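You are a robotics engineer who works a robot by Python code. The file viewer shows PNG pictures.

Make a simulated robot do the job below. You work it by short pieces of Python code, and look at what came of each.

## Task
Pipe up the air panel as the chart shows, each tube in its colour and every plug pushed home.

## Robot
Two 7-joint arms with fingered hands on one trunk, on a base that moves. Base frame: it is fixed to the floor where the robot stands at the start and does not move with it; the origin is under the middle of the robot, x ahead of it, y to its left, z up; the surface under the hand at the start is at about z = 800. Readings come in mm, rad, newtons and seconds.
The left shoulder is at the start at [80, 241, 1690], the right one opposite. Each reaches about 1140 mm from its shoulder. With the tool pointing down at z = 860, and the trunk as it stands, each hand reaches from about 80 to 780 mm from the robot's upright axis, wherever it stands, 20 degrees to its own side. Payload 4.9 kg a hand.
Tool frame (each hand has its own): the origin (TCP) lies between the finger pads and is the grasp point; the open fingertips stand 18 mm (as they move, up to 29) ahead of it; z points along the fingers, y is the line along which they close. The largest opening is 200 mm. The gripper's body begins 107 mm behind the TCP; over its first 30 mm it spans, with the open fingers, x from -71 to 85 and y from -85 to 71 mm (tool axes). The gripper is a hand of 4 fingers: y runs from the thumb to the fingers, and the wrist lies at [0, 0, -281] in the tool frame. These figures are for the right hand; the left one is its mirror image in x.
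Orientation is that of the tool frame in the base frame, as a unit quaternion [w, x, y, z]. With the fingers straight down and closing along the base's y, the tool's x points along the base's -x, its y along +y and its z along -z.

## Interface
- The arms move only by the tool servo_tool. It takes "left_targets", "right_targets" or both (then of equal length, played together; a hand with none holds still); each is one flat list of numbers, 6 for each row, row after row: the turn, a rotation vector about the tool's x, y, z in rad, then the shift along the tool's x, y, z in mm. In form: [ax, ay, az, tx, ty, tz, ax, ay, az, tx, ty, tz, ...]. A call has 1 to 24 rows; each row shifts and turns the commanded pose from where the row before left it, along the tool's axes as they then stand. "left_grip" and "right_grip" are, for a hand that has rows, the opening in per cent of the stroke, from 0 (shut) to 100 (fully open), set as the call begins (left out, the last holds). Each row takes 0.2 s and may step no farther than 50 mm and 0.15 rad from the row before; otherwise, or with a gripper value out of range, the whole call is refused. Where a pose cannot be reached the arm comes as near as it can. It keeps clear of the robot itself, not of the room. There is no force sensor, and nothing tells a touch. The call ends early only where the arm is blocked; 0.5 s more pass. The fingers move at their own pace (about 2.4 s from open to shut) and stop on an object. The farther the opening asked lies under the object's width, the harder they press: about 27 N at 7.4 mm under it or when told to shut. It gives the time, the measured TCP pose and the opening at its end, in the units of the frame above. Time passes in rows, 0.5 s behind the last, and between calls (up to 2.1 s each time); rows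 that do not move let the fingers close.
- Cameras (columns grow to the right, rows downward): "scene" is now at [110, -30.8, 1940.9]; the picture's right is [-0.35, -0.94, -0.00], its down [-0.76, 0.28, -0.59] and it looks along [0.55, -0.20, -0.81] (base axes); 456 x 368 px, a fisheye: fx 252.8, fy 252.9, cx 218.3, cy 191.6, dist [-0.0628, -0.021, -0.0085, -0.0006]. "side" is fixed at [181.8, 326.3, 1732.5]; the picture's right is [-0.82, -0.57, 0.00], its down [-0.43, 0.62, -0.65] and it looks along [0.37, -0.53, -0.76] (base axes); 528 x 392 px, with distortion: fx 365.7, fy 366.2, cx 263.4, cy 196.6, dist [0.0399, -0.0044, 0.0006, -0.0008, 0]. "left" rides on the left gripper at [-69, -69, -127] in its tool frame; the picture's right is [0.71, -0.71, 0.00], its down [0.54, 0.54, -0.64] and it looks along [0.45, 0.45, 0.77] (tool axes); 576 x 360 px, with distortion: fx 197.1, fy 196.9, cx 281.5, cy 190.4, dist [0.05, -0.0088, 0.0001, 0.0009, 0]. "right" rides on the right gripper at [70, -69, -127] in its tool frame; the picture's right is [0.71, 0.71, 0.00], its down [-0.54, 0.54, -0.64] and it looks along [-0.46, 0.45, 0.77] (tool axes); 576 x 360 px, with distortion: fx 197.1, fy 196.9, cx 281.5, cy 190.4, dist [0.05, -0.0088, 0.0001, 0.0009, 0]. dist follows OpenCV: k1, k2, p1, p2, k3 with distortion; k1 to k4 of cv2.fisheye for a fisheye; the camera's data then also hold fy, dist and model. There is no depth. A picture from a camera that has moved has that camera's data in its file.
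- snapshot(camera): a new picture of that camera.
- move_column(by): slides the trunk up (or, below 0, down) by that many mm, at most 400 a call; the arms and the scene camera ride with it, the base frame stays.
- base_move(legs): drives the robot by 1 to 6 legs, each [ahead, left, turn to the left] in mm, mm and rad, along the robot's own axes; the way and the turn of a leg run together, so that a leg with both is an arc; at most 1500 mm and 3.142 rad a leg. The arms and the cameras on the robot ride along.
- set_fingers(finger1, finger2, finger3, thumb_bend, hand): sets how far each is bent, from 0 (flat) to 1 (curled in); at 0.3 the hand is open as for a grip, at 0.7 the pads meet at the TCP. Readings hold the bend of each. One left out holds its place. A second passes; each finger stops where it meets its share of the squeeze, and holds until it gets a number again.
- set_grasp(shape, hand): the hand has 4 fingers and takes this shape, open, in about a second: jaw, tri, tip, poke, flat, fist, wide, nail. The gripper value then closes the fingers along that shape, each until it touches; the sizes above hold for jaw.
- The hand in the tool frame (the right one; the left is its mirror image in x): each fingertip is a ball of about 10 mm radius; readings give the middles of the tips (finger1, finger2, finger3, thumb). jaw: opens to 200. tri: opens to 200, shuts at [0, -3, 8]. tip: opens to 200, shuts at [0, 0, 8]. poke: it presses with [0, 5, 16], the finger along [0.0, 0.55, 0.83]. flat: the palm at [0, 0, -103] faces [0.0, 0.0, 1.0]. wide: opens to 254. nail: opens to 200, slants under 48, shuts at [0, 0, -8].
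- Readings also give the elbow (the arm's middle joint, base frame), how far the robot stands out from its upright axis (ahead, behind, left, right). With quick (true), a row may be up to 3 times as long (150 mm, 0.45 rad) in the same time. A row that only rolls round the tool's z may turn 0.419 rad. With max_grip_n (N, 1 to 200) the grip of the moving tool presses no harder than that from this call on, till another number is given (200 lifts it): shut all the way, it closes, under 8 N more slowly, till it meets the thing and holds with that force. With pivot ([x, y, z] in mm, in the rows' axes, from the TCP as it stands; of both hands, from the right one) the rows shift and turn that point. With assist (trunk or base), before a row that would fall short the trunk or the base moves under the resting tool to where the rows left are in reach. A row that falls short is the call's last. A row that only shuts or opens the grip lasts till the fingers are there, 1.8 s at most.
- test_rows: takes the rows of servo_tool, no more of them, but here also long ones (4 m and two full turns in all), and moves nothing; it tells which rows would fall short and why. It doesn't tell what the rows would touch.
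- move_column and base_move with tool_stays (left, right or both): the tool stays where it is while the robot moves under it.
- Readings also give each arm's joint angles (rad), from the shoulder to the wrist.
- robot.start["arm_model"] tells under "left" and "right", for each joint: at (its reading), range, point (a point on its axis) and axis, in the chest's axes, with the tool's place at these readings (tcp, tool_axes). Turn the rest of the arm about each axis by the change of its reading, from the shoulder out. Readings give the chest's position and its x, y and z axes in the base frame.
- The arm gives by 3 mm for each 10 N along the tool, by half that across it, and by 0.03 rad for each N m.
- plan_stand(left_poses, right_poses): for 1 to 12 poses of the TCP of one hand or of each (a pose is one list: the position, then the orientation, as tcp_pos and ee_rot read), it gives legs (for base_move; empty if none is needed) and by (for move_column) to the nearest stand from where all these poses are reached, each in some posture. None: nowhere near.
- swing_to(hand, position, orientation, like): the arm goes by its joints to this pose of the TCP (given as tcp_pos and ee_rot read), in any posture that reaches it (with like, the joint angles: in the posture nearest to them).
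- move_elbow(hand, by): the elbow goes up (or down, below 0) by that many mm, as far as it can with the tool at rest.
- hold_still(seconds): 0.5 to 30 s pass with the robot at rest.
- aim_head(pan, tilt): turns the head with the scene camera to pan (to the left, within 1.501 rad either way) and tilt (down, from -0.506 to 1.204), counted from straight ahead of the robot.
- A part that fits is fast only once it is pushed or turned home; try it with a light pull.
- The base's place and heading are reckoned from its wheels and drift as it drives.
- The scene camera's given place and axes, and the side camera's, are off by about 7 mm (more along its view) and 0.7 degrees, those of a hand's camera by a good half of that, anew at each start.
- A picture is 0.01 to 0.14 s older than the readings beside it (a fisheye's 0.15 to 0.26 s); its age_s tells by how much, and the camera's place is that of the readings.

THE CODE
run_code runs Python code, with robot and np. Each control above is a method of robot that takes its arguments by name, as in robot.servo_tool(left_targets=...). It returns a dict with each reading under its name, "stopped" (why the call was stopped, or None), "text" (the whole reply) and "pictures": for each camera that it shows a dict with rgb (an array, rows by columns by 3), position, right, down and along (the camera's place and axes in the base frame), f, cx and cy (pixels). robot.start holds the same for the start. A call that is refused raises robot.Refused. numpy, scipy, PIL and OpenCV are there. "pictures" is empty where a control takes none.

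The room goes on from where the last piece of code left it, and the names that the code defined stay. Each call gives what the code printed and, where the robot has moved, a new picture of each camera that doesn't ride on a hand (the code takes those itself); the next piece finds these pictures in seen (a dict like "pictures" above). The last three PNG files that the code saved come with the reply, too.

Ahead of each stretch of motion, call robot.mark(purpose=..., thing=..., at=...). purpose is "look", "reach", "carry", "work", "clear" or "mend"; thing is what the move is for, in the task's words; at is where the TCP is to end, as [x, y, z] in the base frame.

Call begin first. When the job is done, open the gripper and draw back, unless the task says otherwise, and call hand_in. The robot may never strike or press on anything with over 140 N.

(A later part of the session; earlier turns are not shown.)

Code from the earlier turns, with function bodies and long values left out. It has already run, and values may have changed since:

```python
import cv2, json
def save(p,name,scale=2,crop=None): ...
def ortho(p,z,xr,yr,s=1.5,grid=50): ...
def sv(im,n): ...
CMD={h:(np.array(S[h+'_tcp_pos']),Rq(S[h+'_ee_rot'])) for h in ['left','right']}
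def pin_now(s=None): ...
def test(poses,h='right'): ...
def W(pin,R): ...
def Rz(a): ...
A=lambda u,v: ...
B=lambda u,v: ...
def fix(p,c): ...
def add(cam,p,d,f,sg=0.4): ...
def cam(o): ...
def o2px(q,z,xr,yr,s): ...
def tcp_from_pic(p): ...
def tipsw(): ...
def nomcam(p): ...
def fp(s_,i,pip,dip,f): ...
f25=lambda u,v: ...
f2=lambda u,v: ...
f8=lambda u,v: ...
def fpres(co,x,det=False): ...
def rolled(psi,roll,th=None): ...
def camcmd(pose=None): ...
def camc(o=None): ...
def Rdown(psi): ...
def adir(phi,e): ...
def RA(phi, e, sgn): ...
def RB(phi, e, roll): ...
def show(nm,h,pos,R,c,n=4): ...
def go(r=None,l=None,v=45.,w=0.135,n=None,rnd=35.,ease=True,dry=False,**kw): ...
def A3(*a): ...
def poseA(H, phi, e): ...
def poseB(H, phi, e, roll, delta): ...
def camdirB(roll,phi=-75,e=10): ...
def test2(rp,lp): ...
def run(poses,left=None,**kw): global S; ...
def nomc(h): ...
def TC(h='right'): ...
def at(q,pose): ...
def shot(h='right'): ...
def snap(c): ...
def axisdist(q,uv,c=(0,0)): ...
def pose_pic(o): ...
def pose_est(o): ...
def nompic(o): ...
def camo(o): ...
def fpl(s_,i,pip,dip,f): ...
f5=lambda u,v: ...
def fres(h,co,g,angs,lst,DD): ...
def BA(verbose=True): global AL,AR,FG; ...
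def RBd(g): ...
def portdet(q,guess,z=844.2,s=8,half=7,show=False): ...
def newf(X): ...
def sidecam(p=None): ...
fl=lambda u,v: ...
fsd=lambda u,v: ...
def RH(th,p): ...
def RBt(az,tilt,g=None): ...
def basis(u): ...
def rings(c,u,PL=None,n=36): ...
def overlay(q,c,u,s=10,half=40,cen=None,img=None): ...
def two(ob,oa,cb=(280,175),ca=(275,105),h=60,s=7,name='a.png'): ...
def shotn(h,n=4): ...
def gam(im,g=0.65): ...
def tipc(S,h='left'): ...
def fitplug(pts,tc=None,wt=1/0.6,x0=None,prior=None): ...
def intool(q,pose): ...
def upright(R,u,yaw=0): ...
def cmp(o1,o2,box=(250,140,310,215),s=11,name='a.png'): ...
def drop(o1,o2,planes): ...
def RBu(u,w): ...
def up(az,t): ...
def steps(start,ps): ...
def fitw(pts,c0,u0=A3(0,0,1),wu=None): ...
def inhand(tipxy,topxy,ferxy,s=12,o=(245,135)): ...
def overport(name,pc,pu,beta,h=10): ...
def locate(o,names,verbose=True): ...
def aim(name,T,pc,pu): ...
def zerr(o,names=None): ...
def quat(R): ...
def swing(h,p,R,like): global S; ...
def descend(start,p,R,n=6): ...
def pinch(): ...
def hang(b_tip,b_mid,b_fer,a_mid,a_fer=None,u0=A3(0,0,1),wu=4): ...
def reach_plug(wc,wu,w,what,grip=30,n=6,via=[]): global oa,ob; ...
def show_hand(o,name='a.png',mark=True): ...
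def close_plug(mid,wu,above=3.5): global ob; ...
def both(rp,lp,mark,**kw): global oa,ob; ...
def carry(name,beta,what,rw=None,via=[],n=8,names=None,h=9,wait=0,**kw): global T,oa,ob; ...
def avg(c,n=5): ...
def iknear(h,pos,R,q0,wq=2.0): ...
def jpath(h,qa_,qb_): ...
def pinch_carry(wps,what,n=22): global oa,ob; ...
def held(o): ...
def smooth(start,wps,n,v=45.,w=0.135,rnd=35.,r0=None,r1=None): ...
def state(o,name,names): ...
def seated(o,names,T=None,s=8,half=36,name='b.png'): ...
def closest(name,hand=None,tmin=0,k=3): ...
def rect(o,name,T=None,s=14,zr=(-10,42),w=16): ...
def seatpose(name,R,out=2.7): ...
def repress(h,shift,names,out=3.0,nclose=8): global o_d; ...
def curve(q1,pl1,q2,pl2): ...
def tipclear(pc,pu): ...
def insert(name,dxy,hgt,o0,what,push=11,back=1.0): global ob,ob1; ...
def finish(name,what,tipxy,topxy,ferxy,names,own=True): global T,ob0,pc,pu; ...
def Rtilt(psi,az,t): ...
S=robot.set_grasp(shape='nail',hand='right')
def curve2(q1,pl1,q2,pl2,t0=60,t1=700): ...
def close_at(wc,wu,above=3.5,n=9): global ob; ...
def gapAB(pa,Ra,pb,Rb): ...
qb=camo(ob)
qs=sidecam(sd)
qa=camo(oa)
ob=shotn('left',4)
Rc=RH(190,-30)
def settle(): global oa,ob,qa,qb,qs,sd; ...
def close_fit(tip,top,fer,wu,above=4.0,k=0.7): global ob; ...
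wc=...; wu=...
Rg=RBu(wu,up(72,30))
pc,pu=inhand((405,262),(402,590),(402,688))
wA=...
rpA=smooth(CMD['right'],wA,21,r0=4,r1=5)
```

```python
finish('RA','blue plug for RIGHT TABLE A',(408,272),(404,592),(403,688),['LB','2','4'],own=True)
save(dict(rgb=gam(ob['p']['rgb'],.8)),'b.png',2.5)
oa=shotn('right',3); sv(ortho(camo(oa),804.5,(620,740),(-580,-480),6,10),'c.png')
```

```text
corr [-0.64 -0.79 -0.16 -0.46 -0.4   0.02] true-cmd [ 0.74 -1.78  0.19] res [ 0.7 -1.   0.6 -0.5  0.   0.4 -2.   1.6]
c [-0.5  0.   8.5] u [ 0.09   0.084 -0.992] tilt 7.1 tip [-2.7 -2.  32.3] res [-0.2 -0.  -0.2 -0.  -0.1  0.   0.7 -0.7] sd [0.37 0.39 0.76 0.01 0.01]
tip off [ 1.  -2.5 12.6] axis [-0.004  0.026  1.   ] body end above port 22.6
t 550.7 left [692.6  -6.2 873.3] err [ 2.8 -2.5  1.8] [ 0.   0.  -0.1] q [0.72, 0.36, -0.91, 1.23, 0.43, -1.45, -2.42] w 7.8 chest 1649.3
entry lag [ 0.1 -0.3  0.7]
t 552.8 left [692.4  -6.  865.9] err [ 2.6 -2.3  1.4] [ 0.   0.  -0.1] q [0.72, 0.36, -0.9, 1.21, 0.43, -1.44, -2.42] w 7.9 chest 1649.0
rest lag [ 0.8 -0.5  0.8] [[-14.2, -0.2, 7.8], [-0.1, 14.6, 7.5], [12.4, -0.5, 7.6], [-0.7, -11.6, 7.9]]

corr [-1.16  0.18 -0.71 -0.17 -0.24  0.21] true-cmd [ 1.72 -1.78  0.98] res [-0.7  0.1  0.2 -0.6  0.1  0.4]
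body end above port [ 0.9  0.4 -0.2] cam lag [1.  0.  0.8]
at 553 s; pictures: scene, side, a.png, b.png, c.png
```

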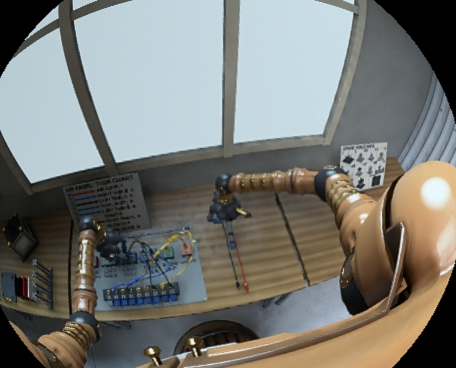

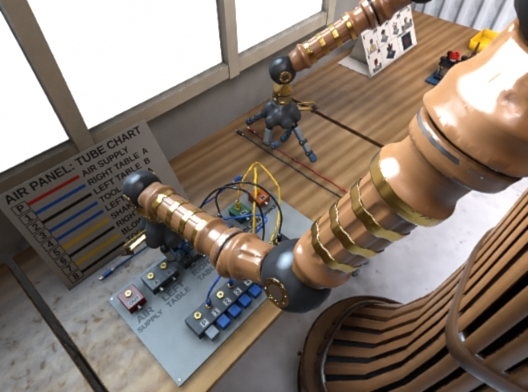

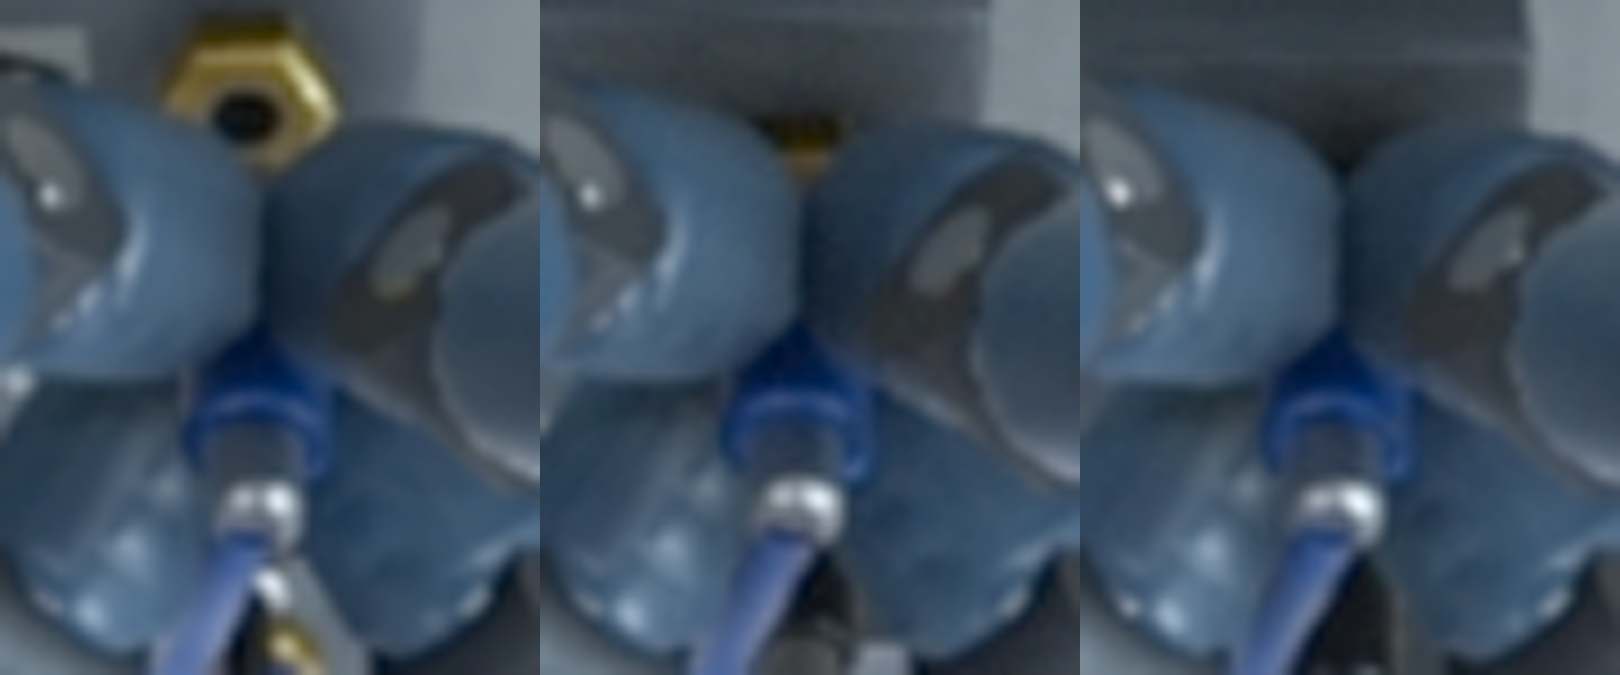

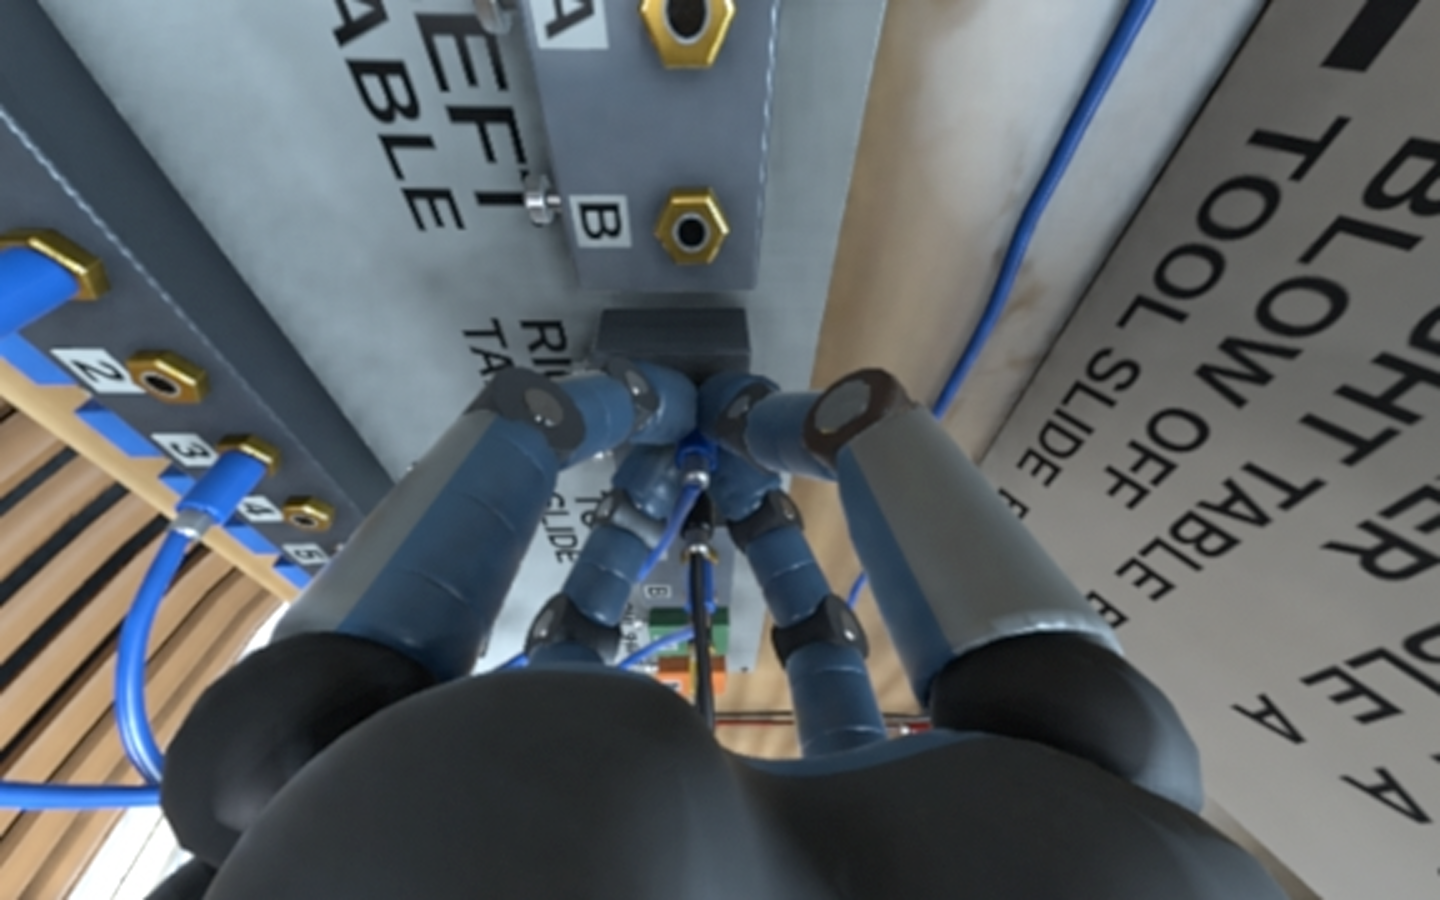

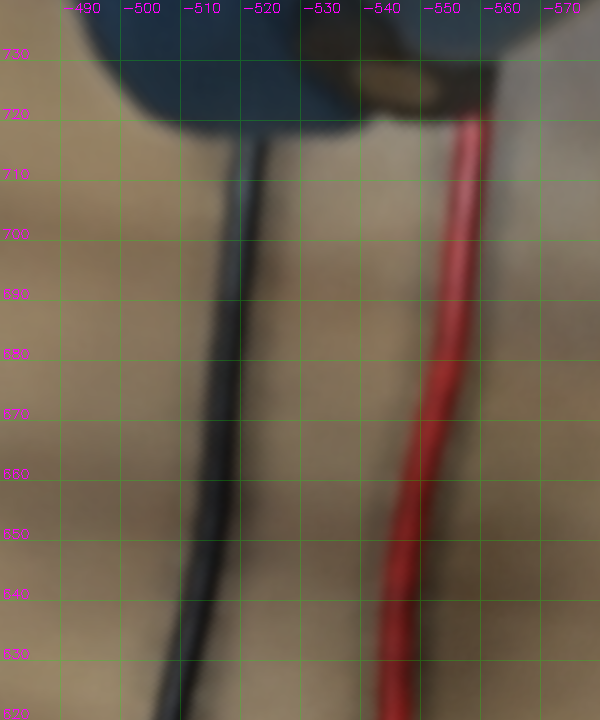

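```python
pp=A3(697,-520,802.5); Rp=Rdown(174)
rp=descend(CMD['right'],pp,Rp,9)
t0,R0=CMD['left']
lp=[(t0,R0)]*2+smooth(CMD['left'],[(t0+A3(0,5,30),R0),(A3(675,85,945),RBu(A3(0,0,1),up(94,22)))],8,r0=3,r1=3,rnd=15)
ok=both(rp,lp,('reach','black tube for 2 - LEFT TABLE B',pp),left_grip=28)
ob=shotn('left',5); Tb=locate(ob,['LA','LB','SUP','2','P'],True)
sv(np.hstack([rect(ob,n_,Tb,9,(-16,50),15) for n_ in ['RA','RB','1','3']]),'c.png')
```

```text
R (np.float64(10.1), np.float64(0.003))
L (np.float64(25.3), np.float64(0.083))
t 555.2 right [ 696.5 -520.2  803. ] err [-0.5 -0.2  0.5] [0.  0.1 0. ] q [0.67, 0.89, -2.0, 1.01, 1.09, -0.92, -0.8] w 17.4 chest 1647.2
t 555.2 left [677.2  84.6 946.6] err [ 2.2 -0.4  1.6] [ 0.4 -0.1  0.1] q [0.92, 0.33, -0.74, 1.36, 0.6, -1.64, -2.46] w 55.6 chest 1647.2
LA [0.6 1. ] 106; LB [0.6 0.6] 90; SUP [0.8 0.1] 78; 2 [0.2 1.2] 33; P [0.1 0.4] 68; 
corr [-0.5  -0.29  0.03 -0.5  -0.17  0.61] true-cmd [ 0.94 -0.3   0.72] res [-0.7  1.4 -0.6  0.3 -0.1 -1.   0.8  0.9  0.3 -0.9]
at 555 s; pictures: scene, side, a.png, b.png, c.png
```

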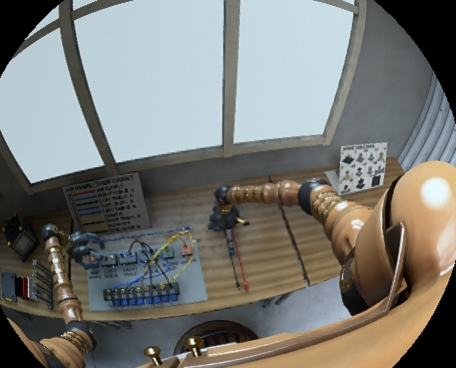

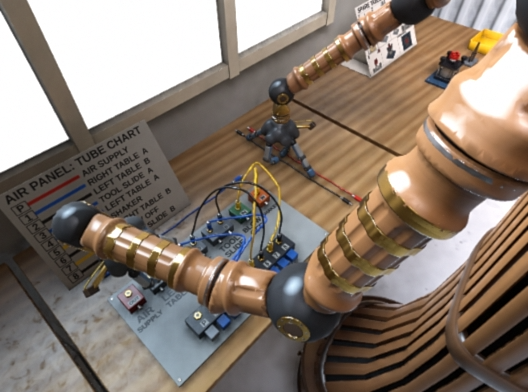

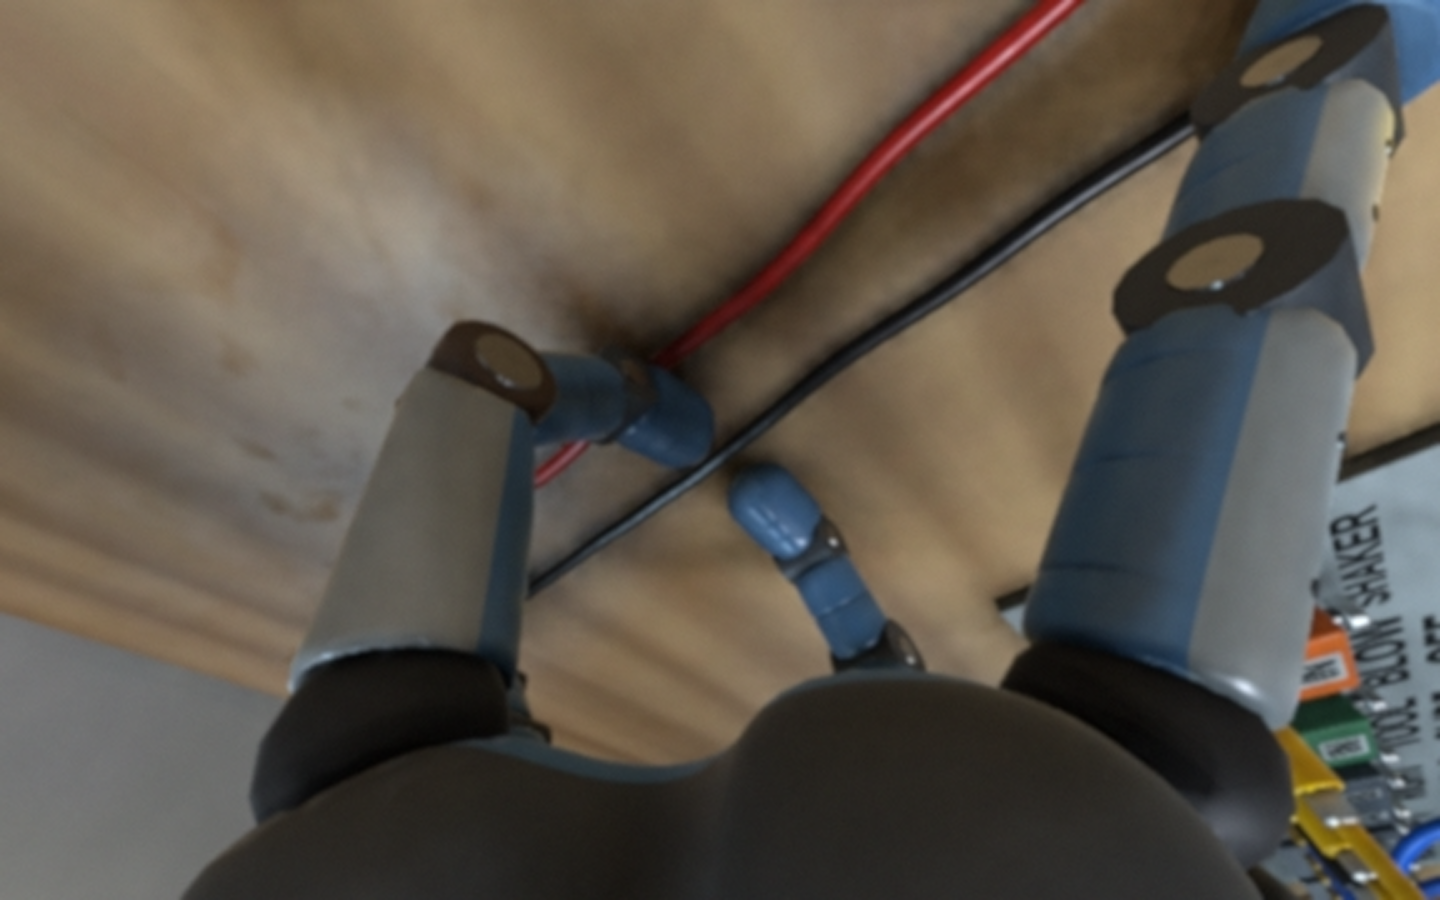

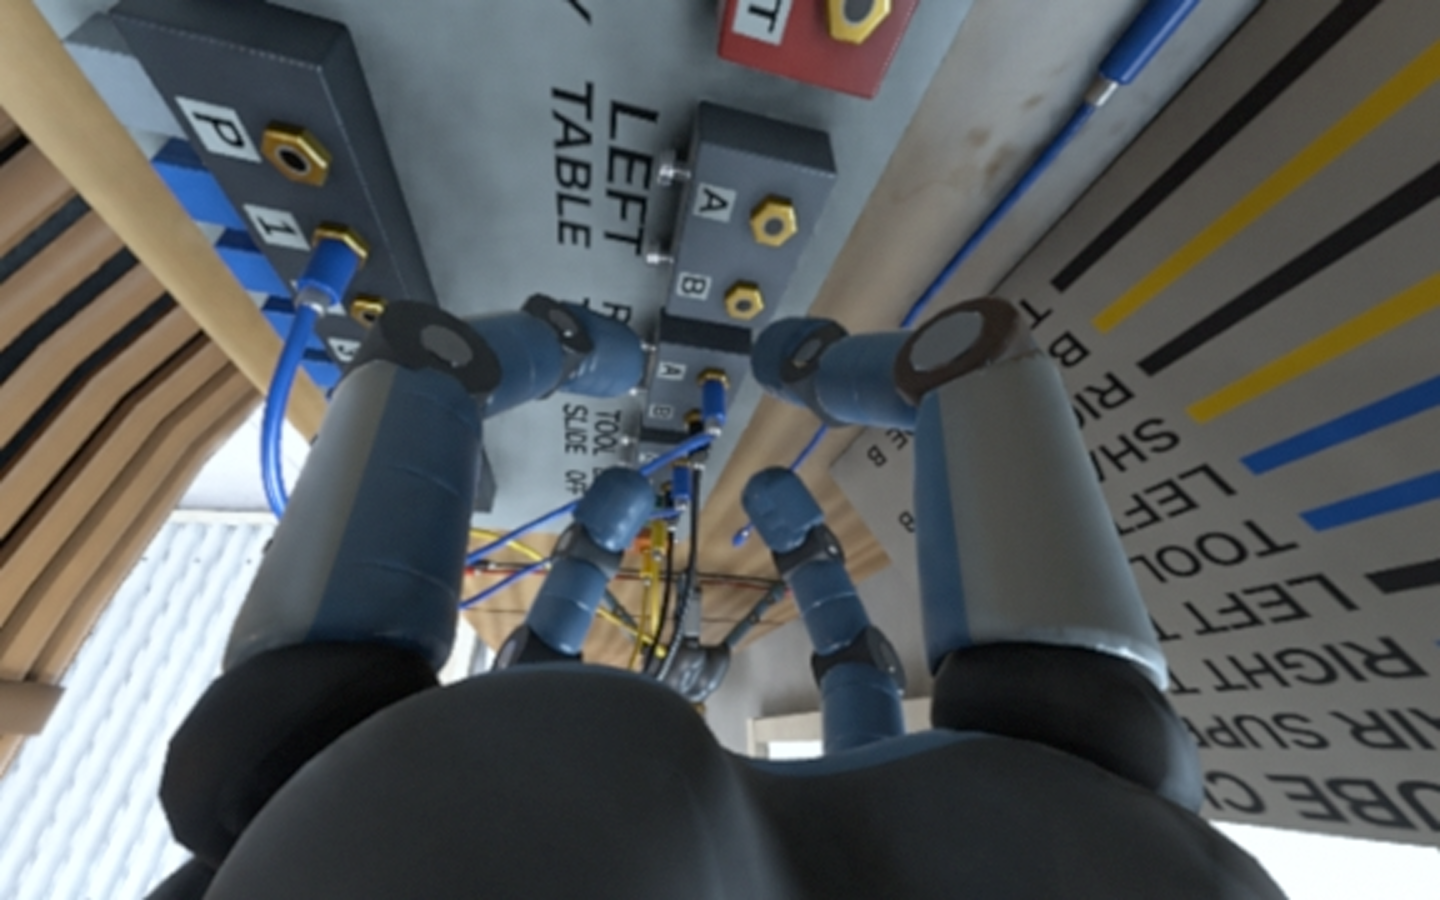

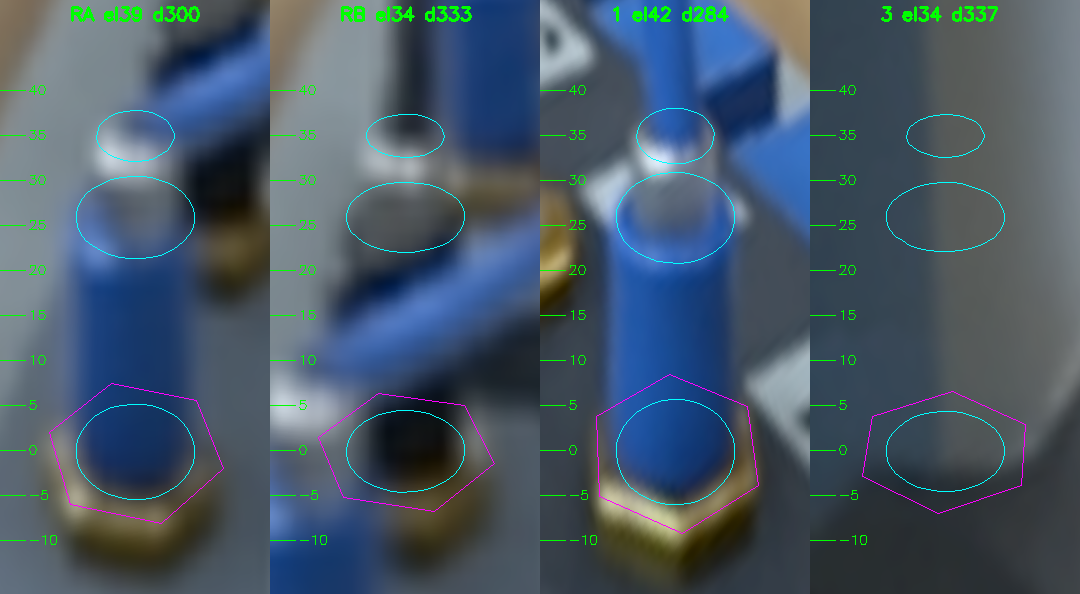

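```python
pinch_carry([(A3(536,105,1183),None)],'black tube for 2 - LEFT TABLE B'); save(oa['p'],'c.png',1.2)
w1=[(A3(690,-520,1000),RH(176,-8)),(A3(655,-500,1125),RH(183,-22)),(A3(555,-375,1235),Rc)]
rp1=smooth(CMD['right'],w1,14,r0=4,r1=4)
lp=smooth(CMD['left'],[(A3(590,165,990),RBu(A3(0,0,1),up(108,26))),(A3(470,165,990),RBu(A3(0,0,1),up(128,29))),(A3(408,105,985),RBu(A3(0,0,1),up(142,29)))],14,r0=4,r1=5)
held=np.abs(np.array(S['right_fingertips'])[1,1])<12
im=oa['p']['rgb']; print(S['right_fingertips'])
```

```text
t 556.5 right [ 696.5 -519.5  805.2] err [-0.5  0.5  2.7] [0.  0.1 0. ] q [0.67, 0.89, -2.0, 1.01, 1.09, -0.92, -0.8] w 0.0 chest 1647.2
[[139.0, 0.7, -7.2], [0.4, 9.7, -6.9], [-141.9, 0.4, -8.9], [0.0, -7.8, -7.5]]
t 558.5 right [ 696.8 -520.2  872.5] err [-0.2 -0.2  0. ] [0.  0.1 0. ] q [0.77, 1.0, -2.04, 1.25, 1.08, -1.01, -0.69] w 0.0 chest 1647.3
[[121.0, -0.1, 3.7], [0.4, 9.7, -6.9], [-121.1, 0.5, 4.1], [0.0, -7.8, -7.5]]
at 559 s; pictures: scene, side, c.png
```

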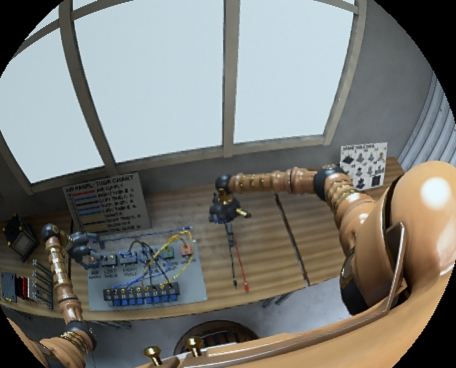

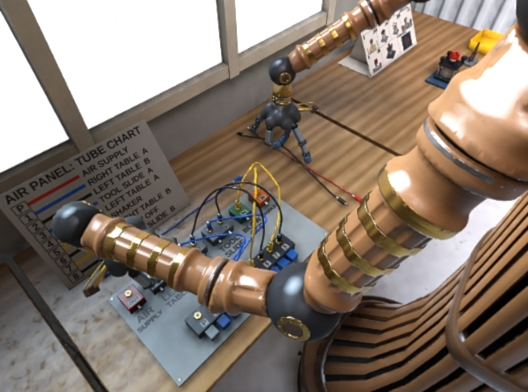

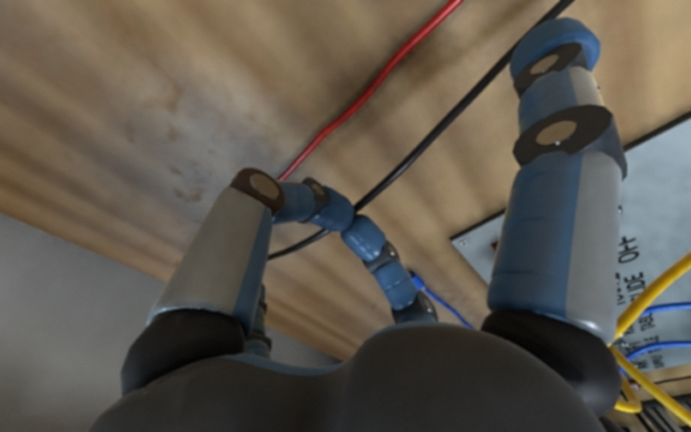

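```python
def gapAB(pa,Ra,pb,Rb):
    out=[]
    for nm,f in [('f1',(121,0,4)),('f1m',(95,0,-50)),('f3',(-121,0,4)),('f3m',(-95,0,-50)),('tcp',(0,0,-7)),('k2',(0,50,-55)),('kt',(0,-50,-55))]:
        X=Rb.T@(pa+Ra@A3(*f)-pb); s=-X[2]; r=np.hypot(X[0],X[1])
        rad=np.interp(s,[0,55,103,130,165,190,240,281,330],[30,70,65,68,50,36,42,46,10]); out.append(f'{nm} s{s:.0f} {r-rad-11:.0f}')
    print('; '.join(out))
ok=both(rp1,lp,('carry','black tube for 2 - LEFT TABLE B',A3(536,105,1183)))
if ok:
    sd=avg('side',1); save(sd,'c.png',2)
    w2=[(A3(520,-255,1264),Rc),(A3(515,-110,1270),RH(195,-29)),(A3(520,30,1245),RH(212,-25)),(A3(536,103,1185),RH(225,-20))]
    rp2=smooth(CMD['right'],w2,23,r0=4,r1=11); print(steps(CMD['right'],rp2)); r=test(rp2)
    gapAB(*w2[-1],*CMD['left']); gapAB(*w2[-2],*CMD['left'])
```

```text
R (np.float64(45.2), np.float64(0.094))
L (np.float64(33.8), np.float64(0.103))
t 564.8 right [ 553.5 -373.7 1233.8] err [-1.5  1.3 -1.2] [-0.1  0.3  0.2] q [0.92, 1.23, -2.0, 2.52, 0.52, -1.57, -0.09] w 0.0 chest 1649.0
t 564.8 left [410.3 103.5 986.3] err [ 2.3 -1.5  1.3] [ 0.3 -0.  -0.1] q [1.43, -0.46, -0.34, 2.11, 0.36, -1.77, -2.52] w 55.6 chest 1649.0
(np.float64(33.0), np.float64(0.071))
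every row is in reach
right fingertips at the last pose, as now bent (base frame): [[455.0, 24.0, 1138.0], [526.0, 108.0, 1190.0], [615.0, 185.0, 1221.0], [538.0, 96.0, 1190.0]]
f1 s93 79; f1m s144 113; f3 s152 221; f3m s191 229; tcp s131 125; k2 s196 130; kt s148 188
f1 s132 128; f1m s185 182; f3 s185 271; f3m s226 261; tcp s168 187; k2 s232 168; kt s187 255
at 568 s; pictures: scene, side, a.png, b.png, c.png
```

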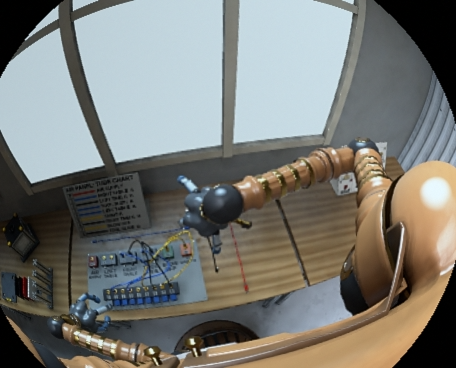

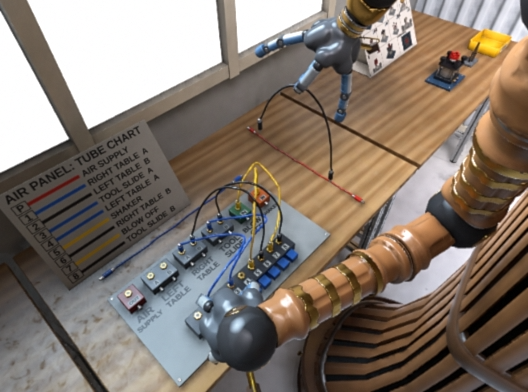

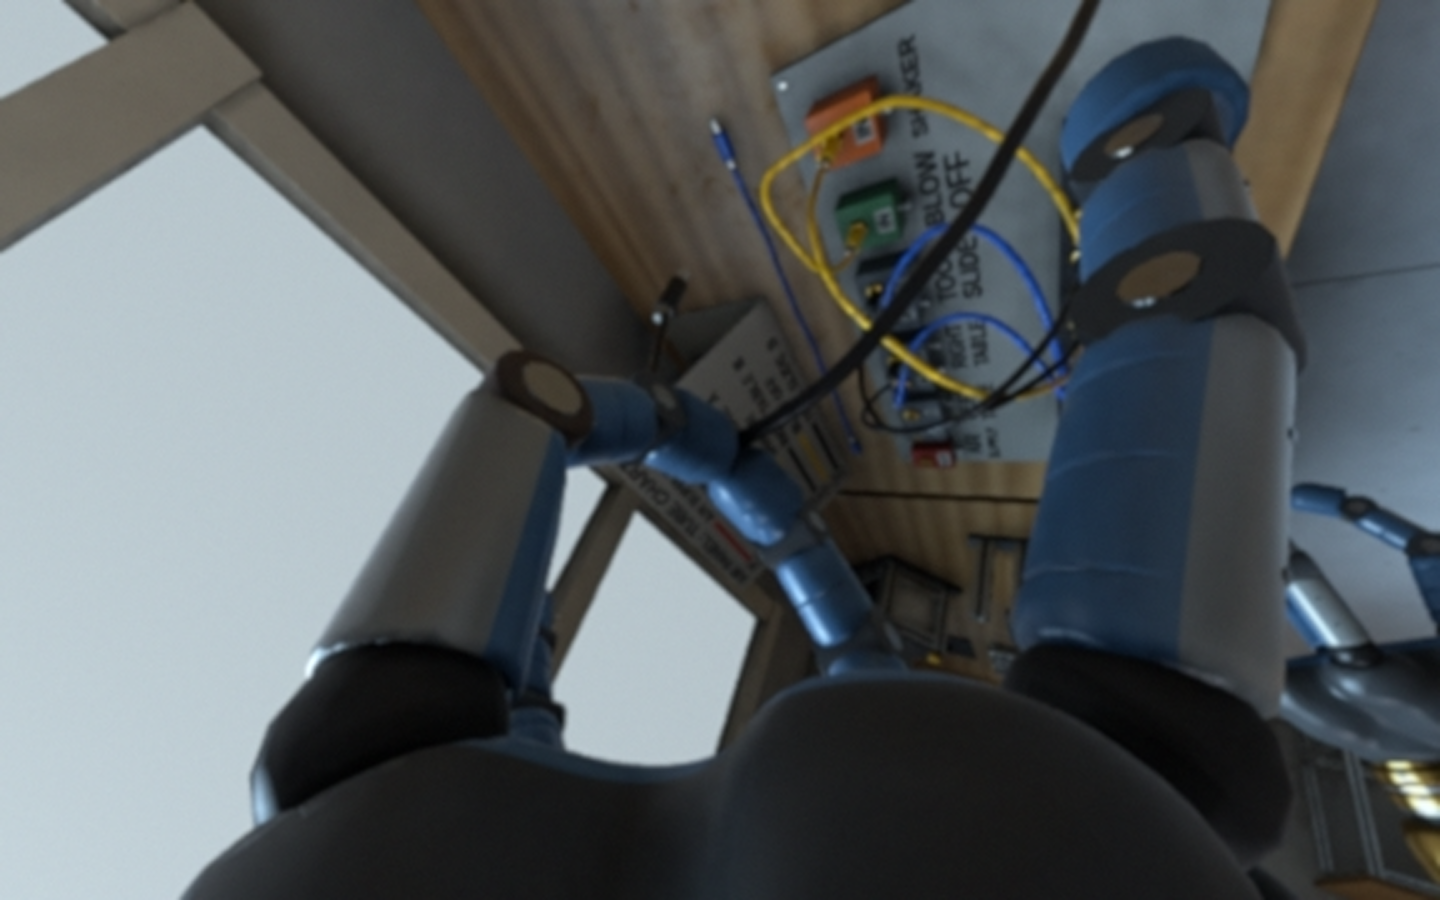

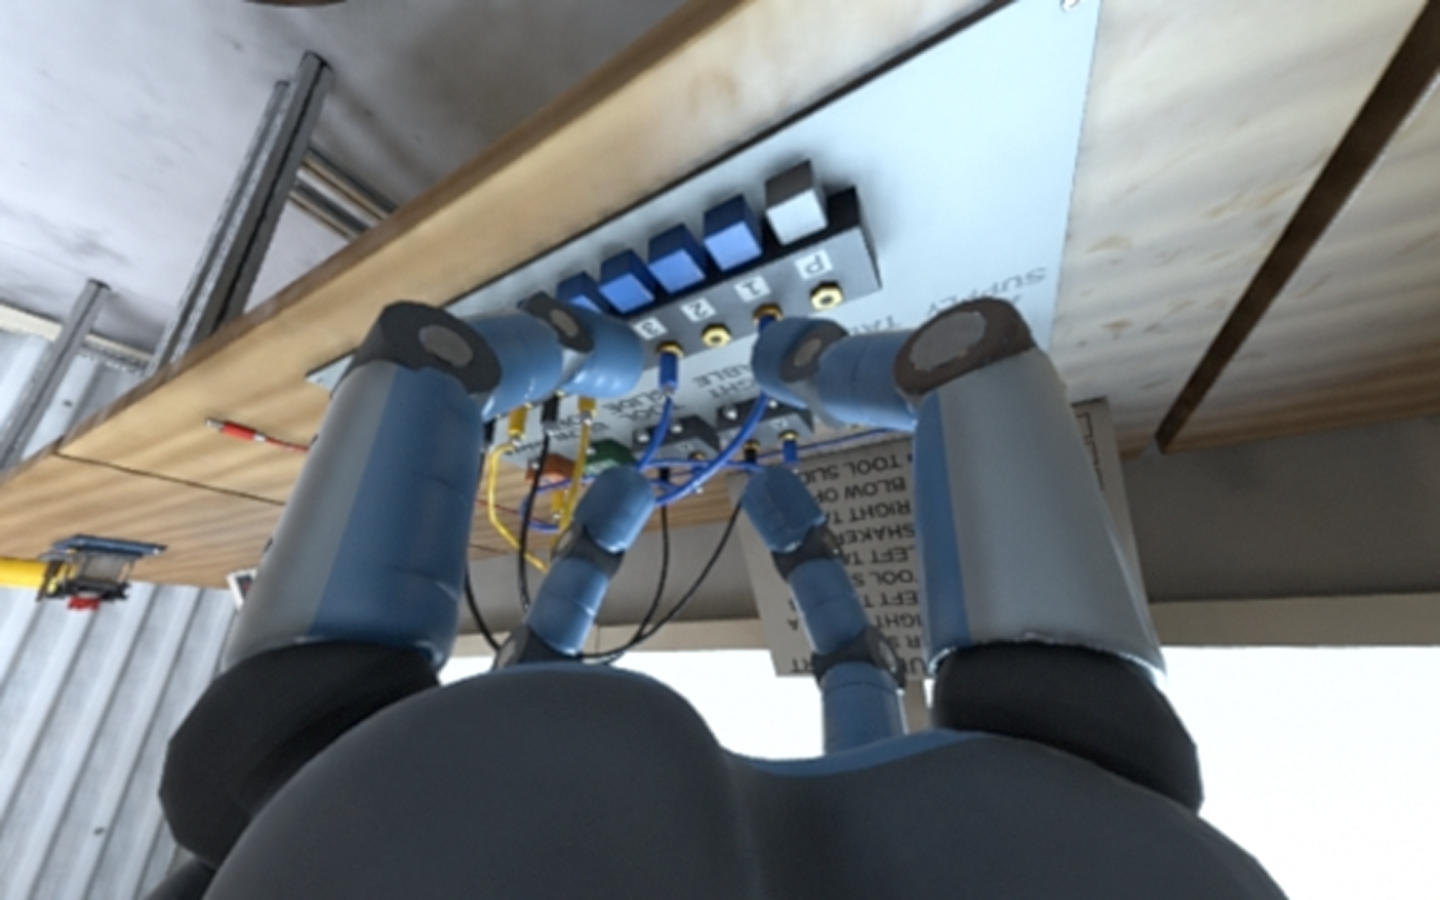

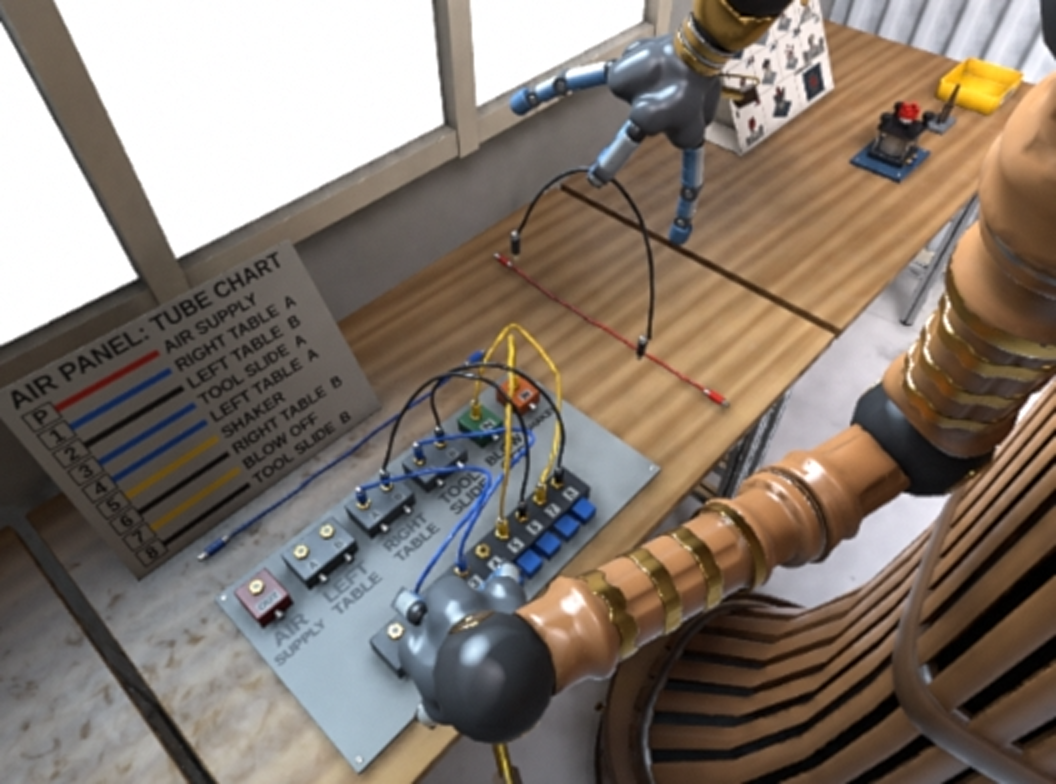

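```python
w2=[(A3(522,-255,1272),Rc),(A3(518,-110,1284),RH(195,-29)),(A3(524,30,1252),RH(212,-25)),(A3(540,107,1180),RH(225,-20))]
rp2=smooth(CMD['right'],w2,23,r0=4,r1=11)
ok=both(rp2,None,('carry','black tube for 2 - LEFT TABLE B',w2[-1][0]))
settle()
```

```text
R (np.float64(33.8), np.float64(0.072))
t 576.5 right [ 537.   108.  1178.3] err [-3.   1.  -1.7] [-0.1  0.  -0.1] q [-0.23, 1.23, -1.67, 1.56, 0.92, -1.31, -0.47] w 0.0 chest 1650.4
frames 8
at 583 s; pictures: scene, side, a.png, b.png, c.png
```

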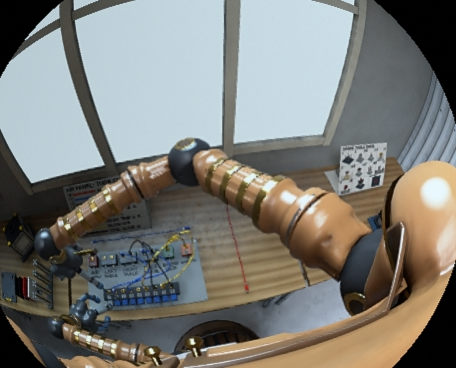

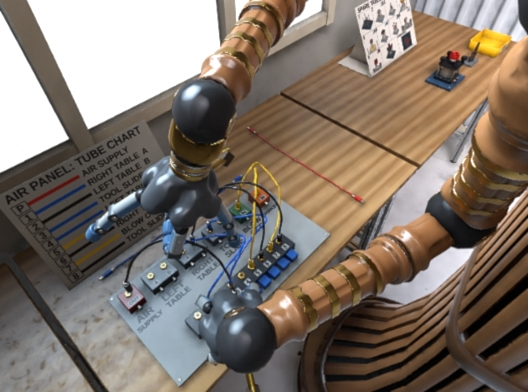

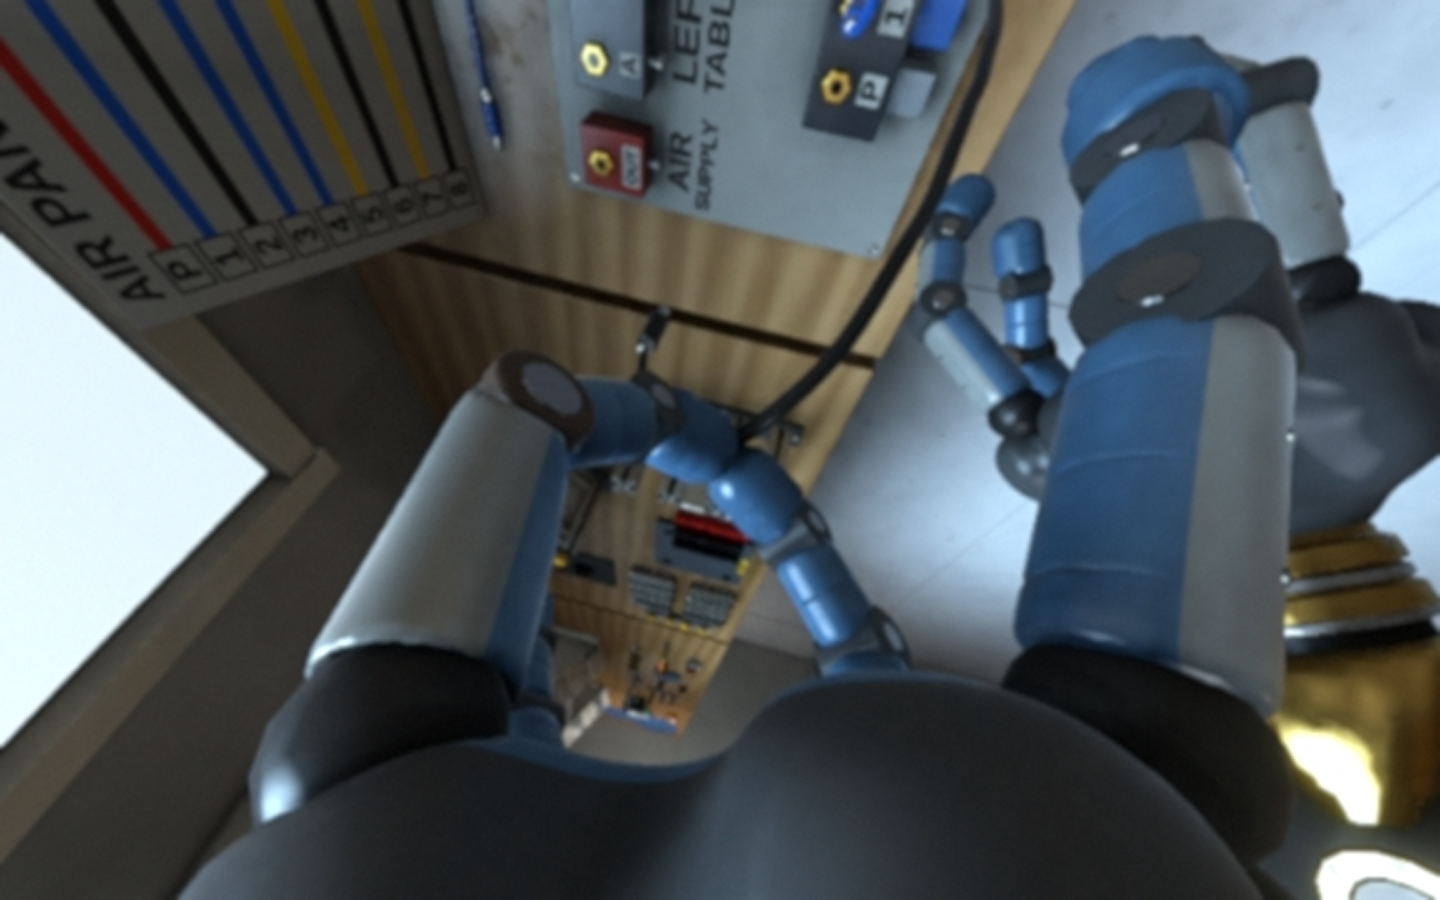

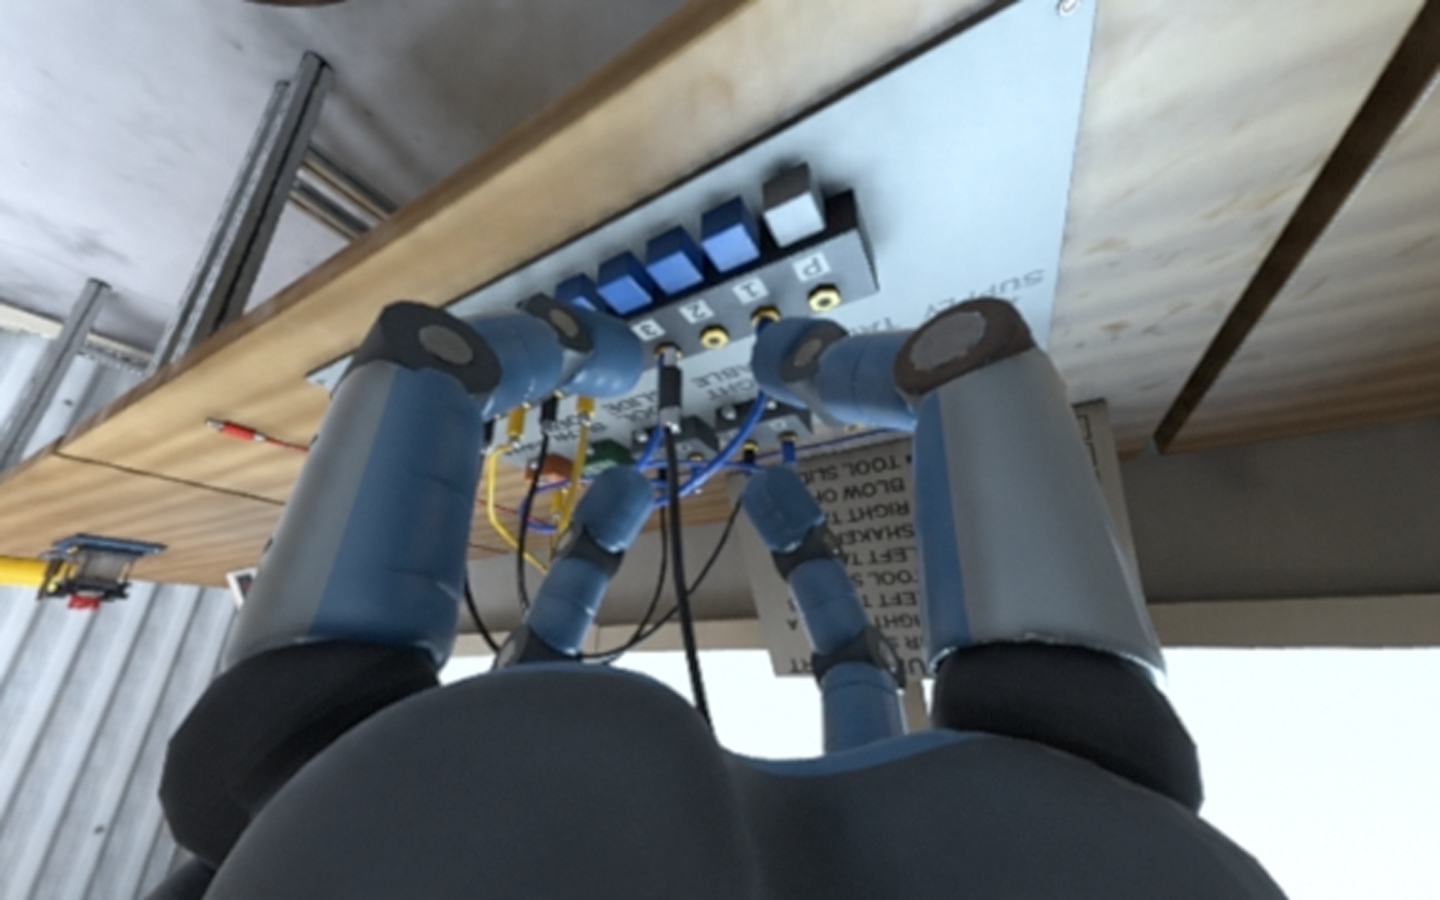

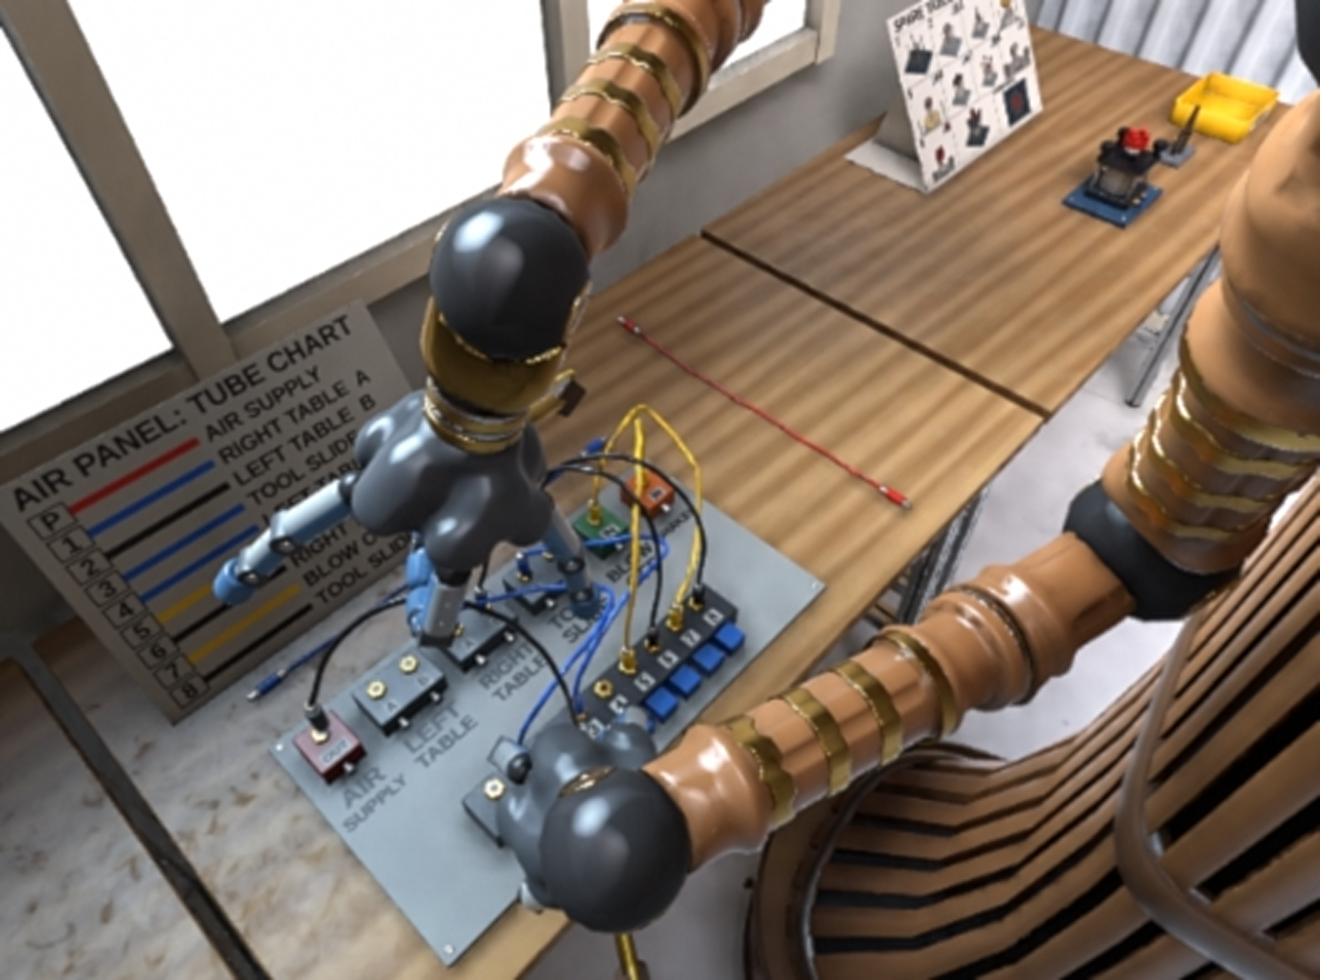

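```python
os_=[shot('left') for i in range(2)]
sv(np.hstack([cv2.resize(gam(o['p']['rgb'][125:200,245:290],.7),None,fx=12,fy=12,interpolation=cv2.INTER_CUBIC) for o in os_]),'a.png')
ob=os_[-1]; qb=camo(ob); oa=shot('right'); qa=camo(oa)
curve2(qb,[(673,480),(678,560),(688,630),(700,700)],qa,[(750,430),(810,380),(860,320),(900,255),(940,180),(975,100),(995,30),(995,-20)],120,450)
```

```text
(673, 480) [464.  45. 965.] 0.1
(678, 560) [ 468.   46. 1005.] 0.2
(688, 630) [ 473.   49. 1037.] 0.2
(700, 700) [ 478.   52. 1065.] 0.1
at 584 s; pictures: a.png
```

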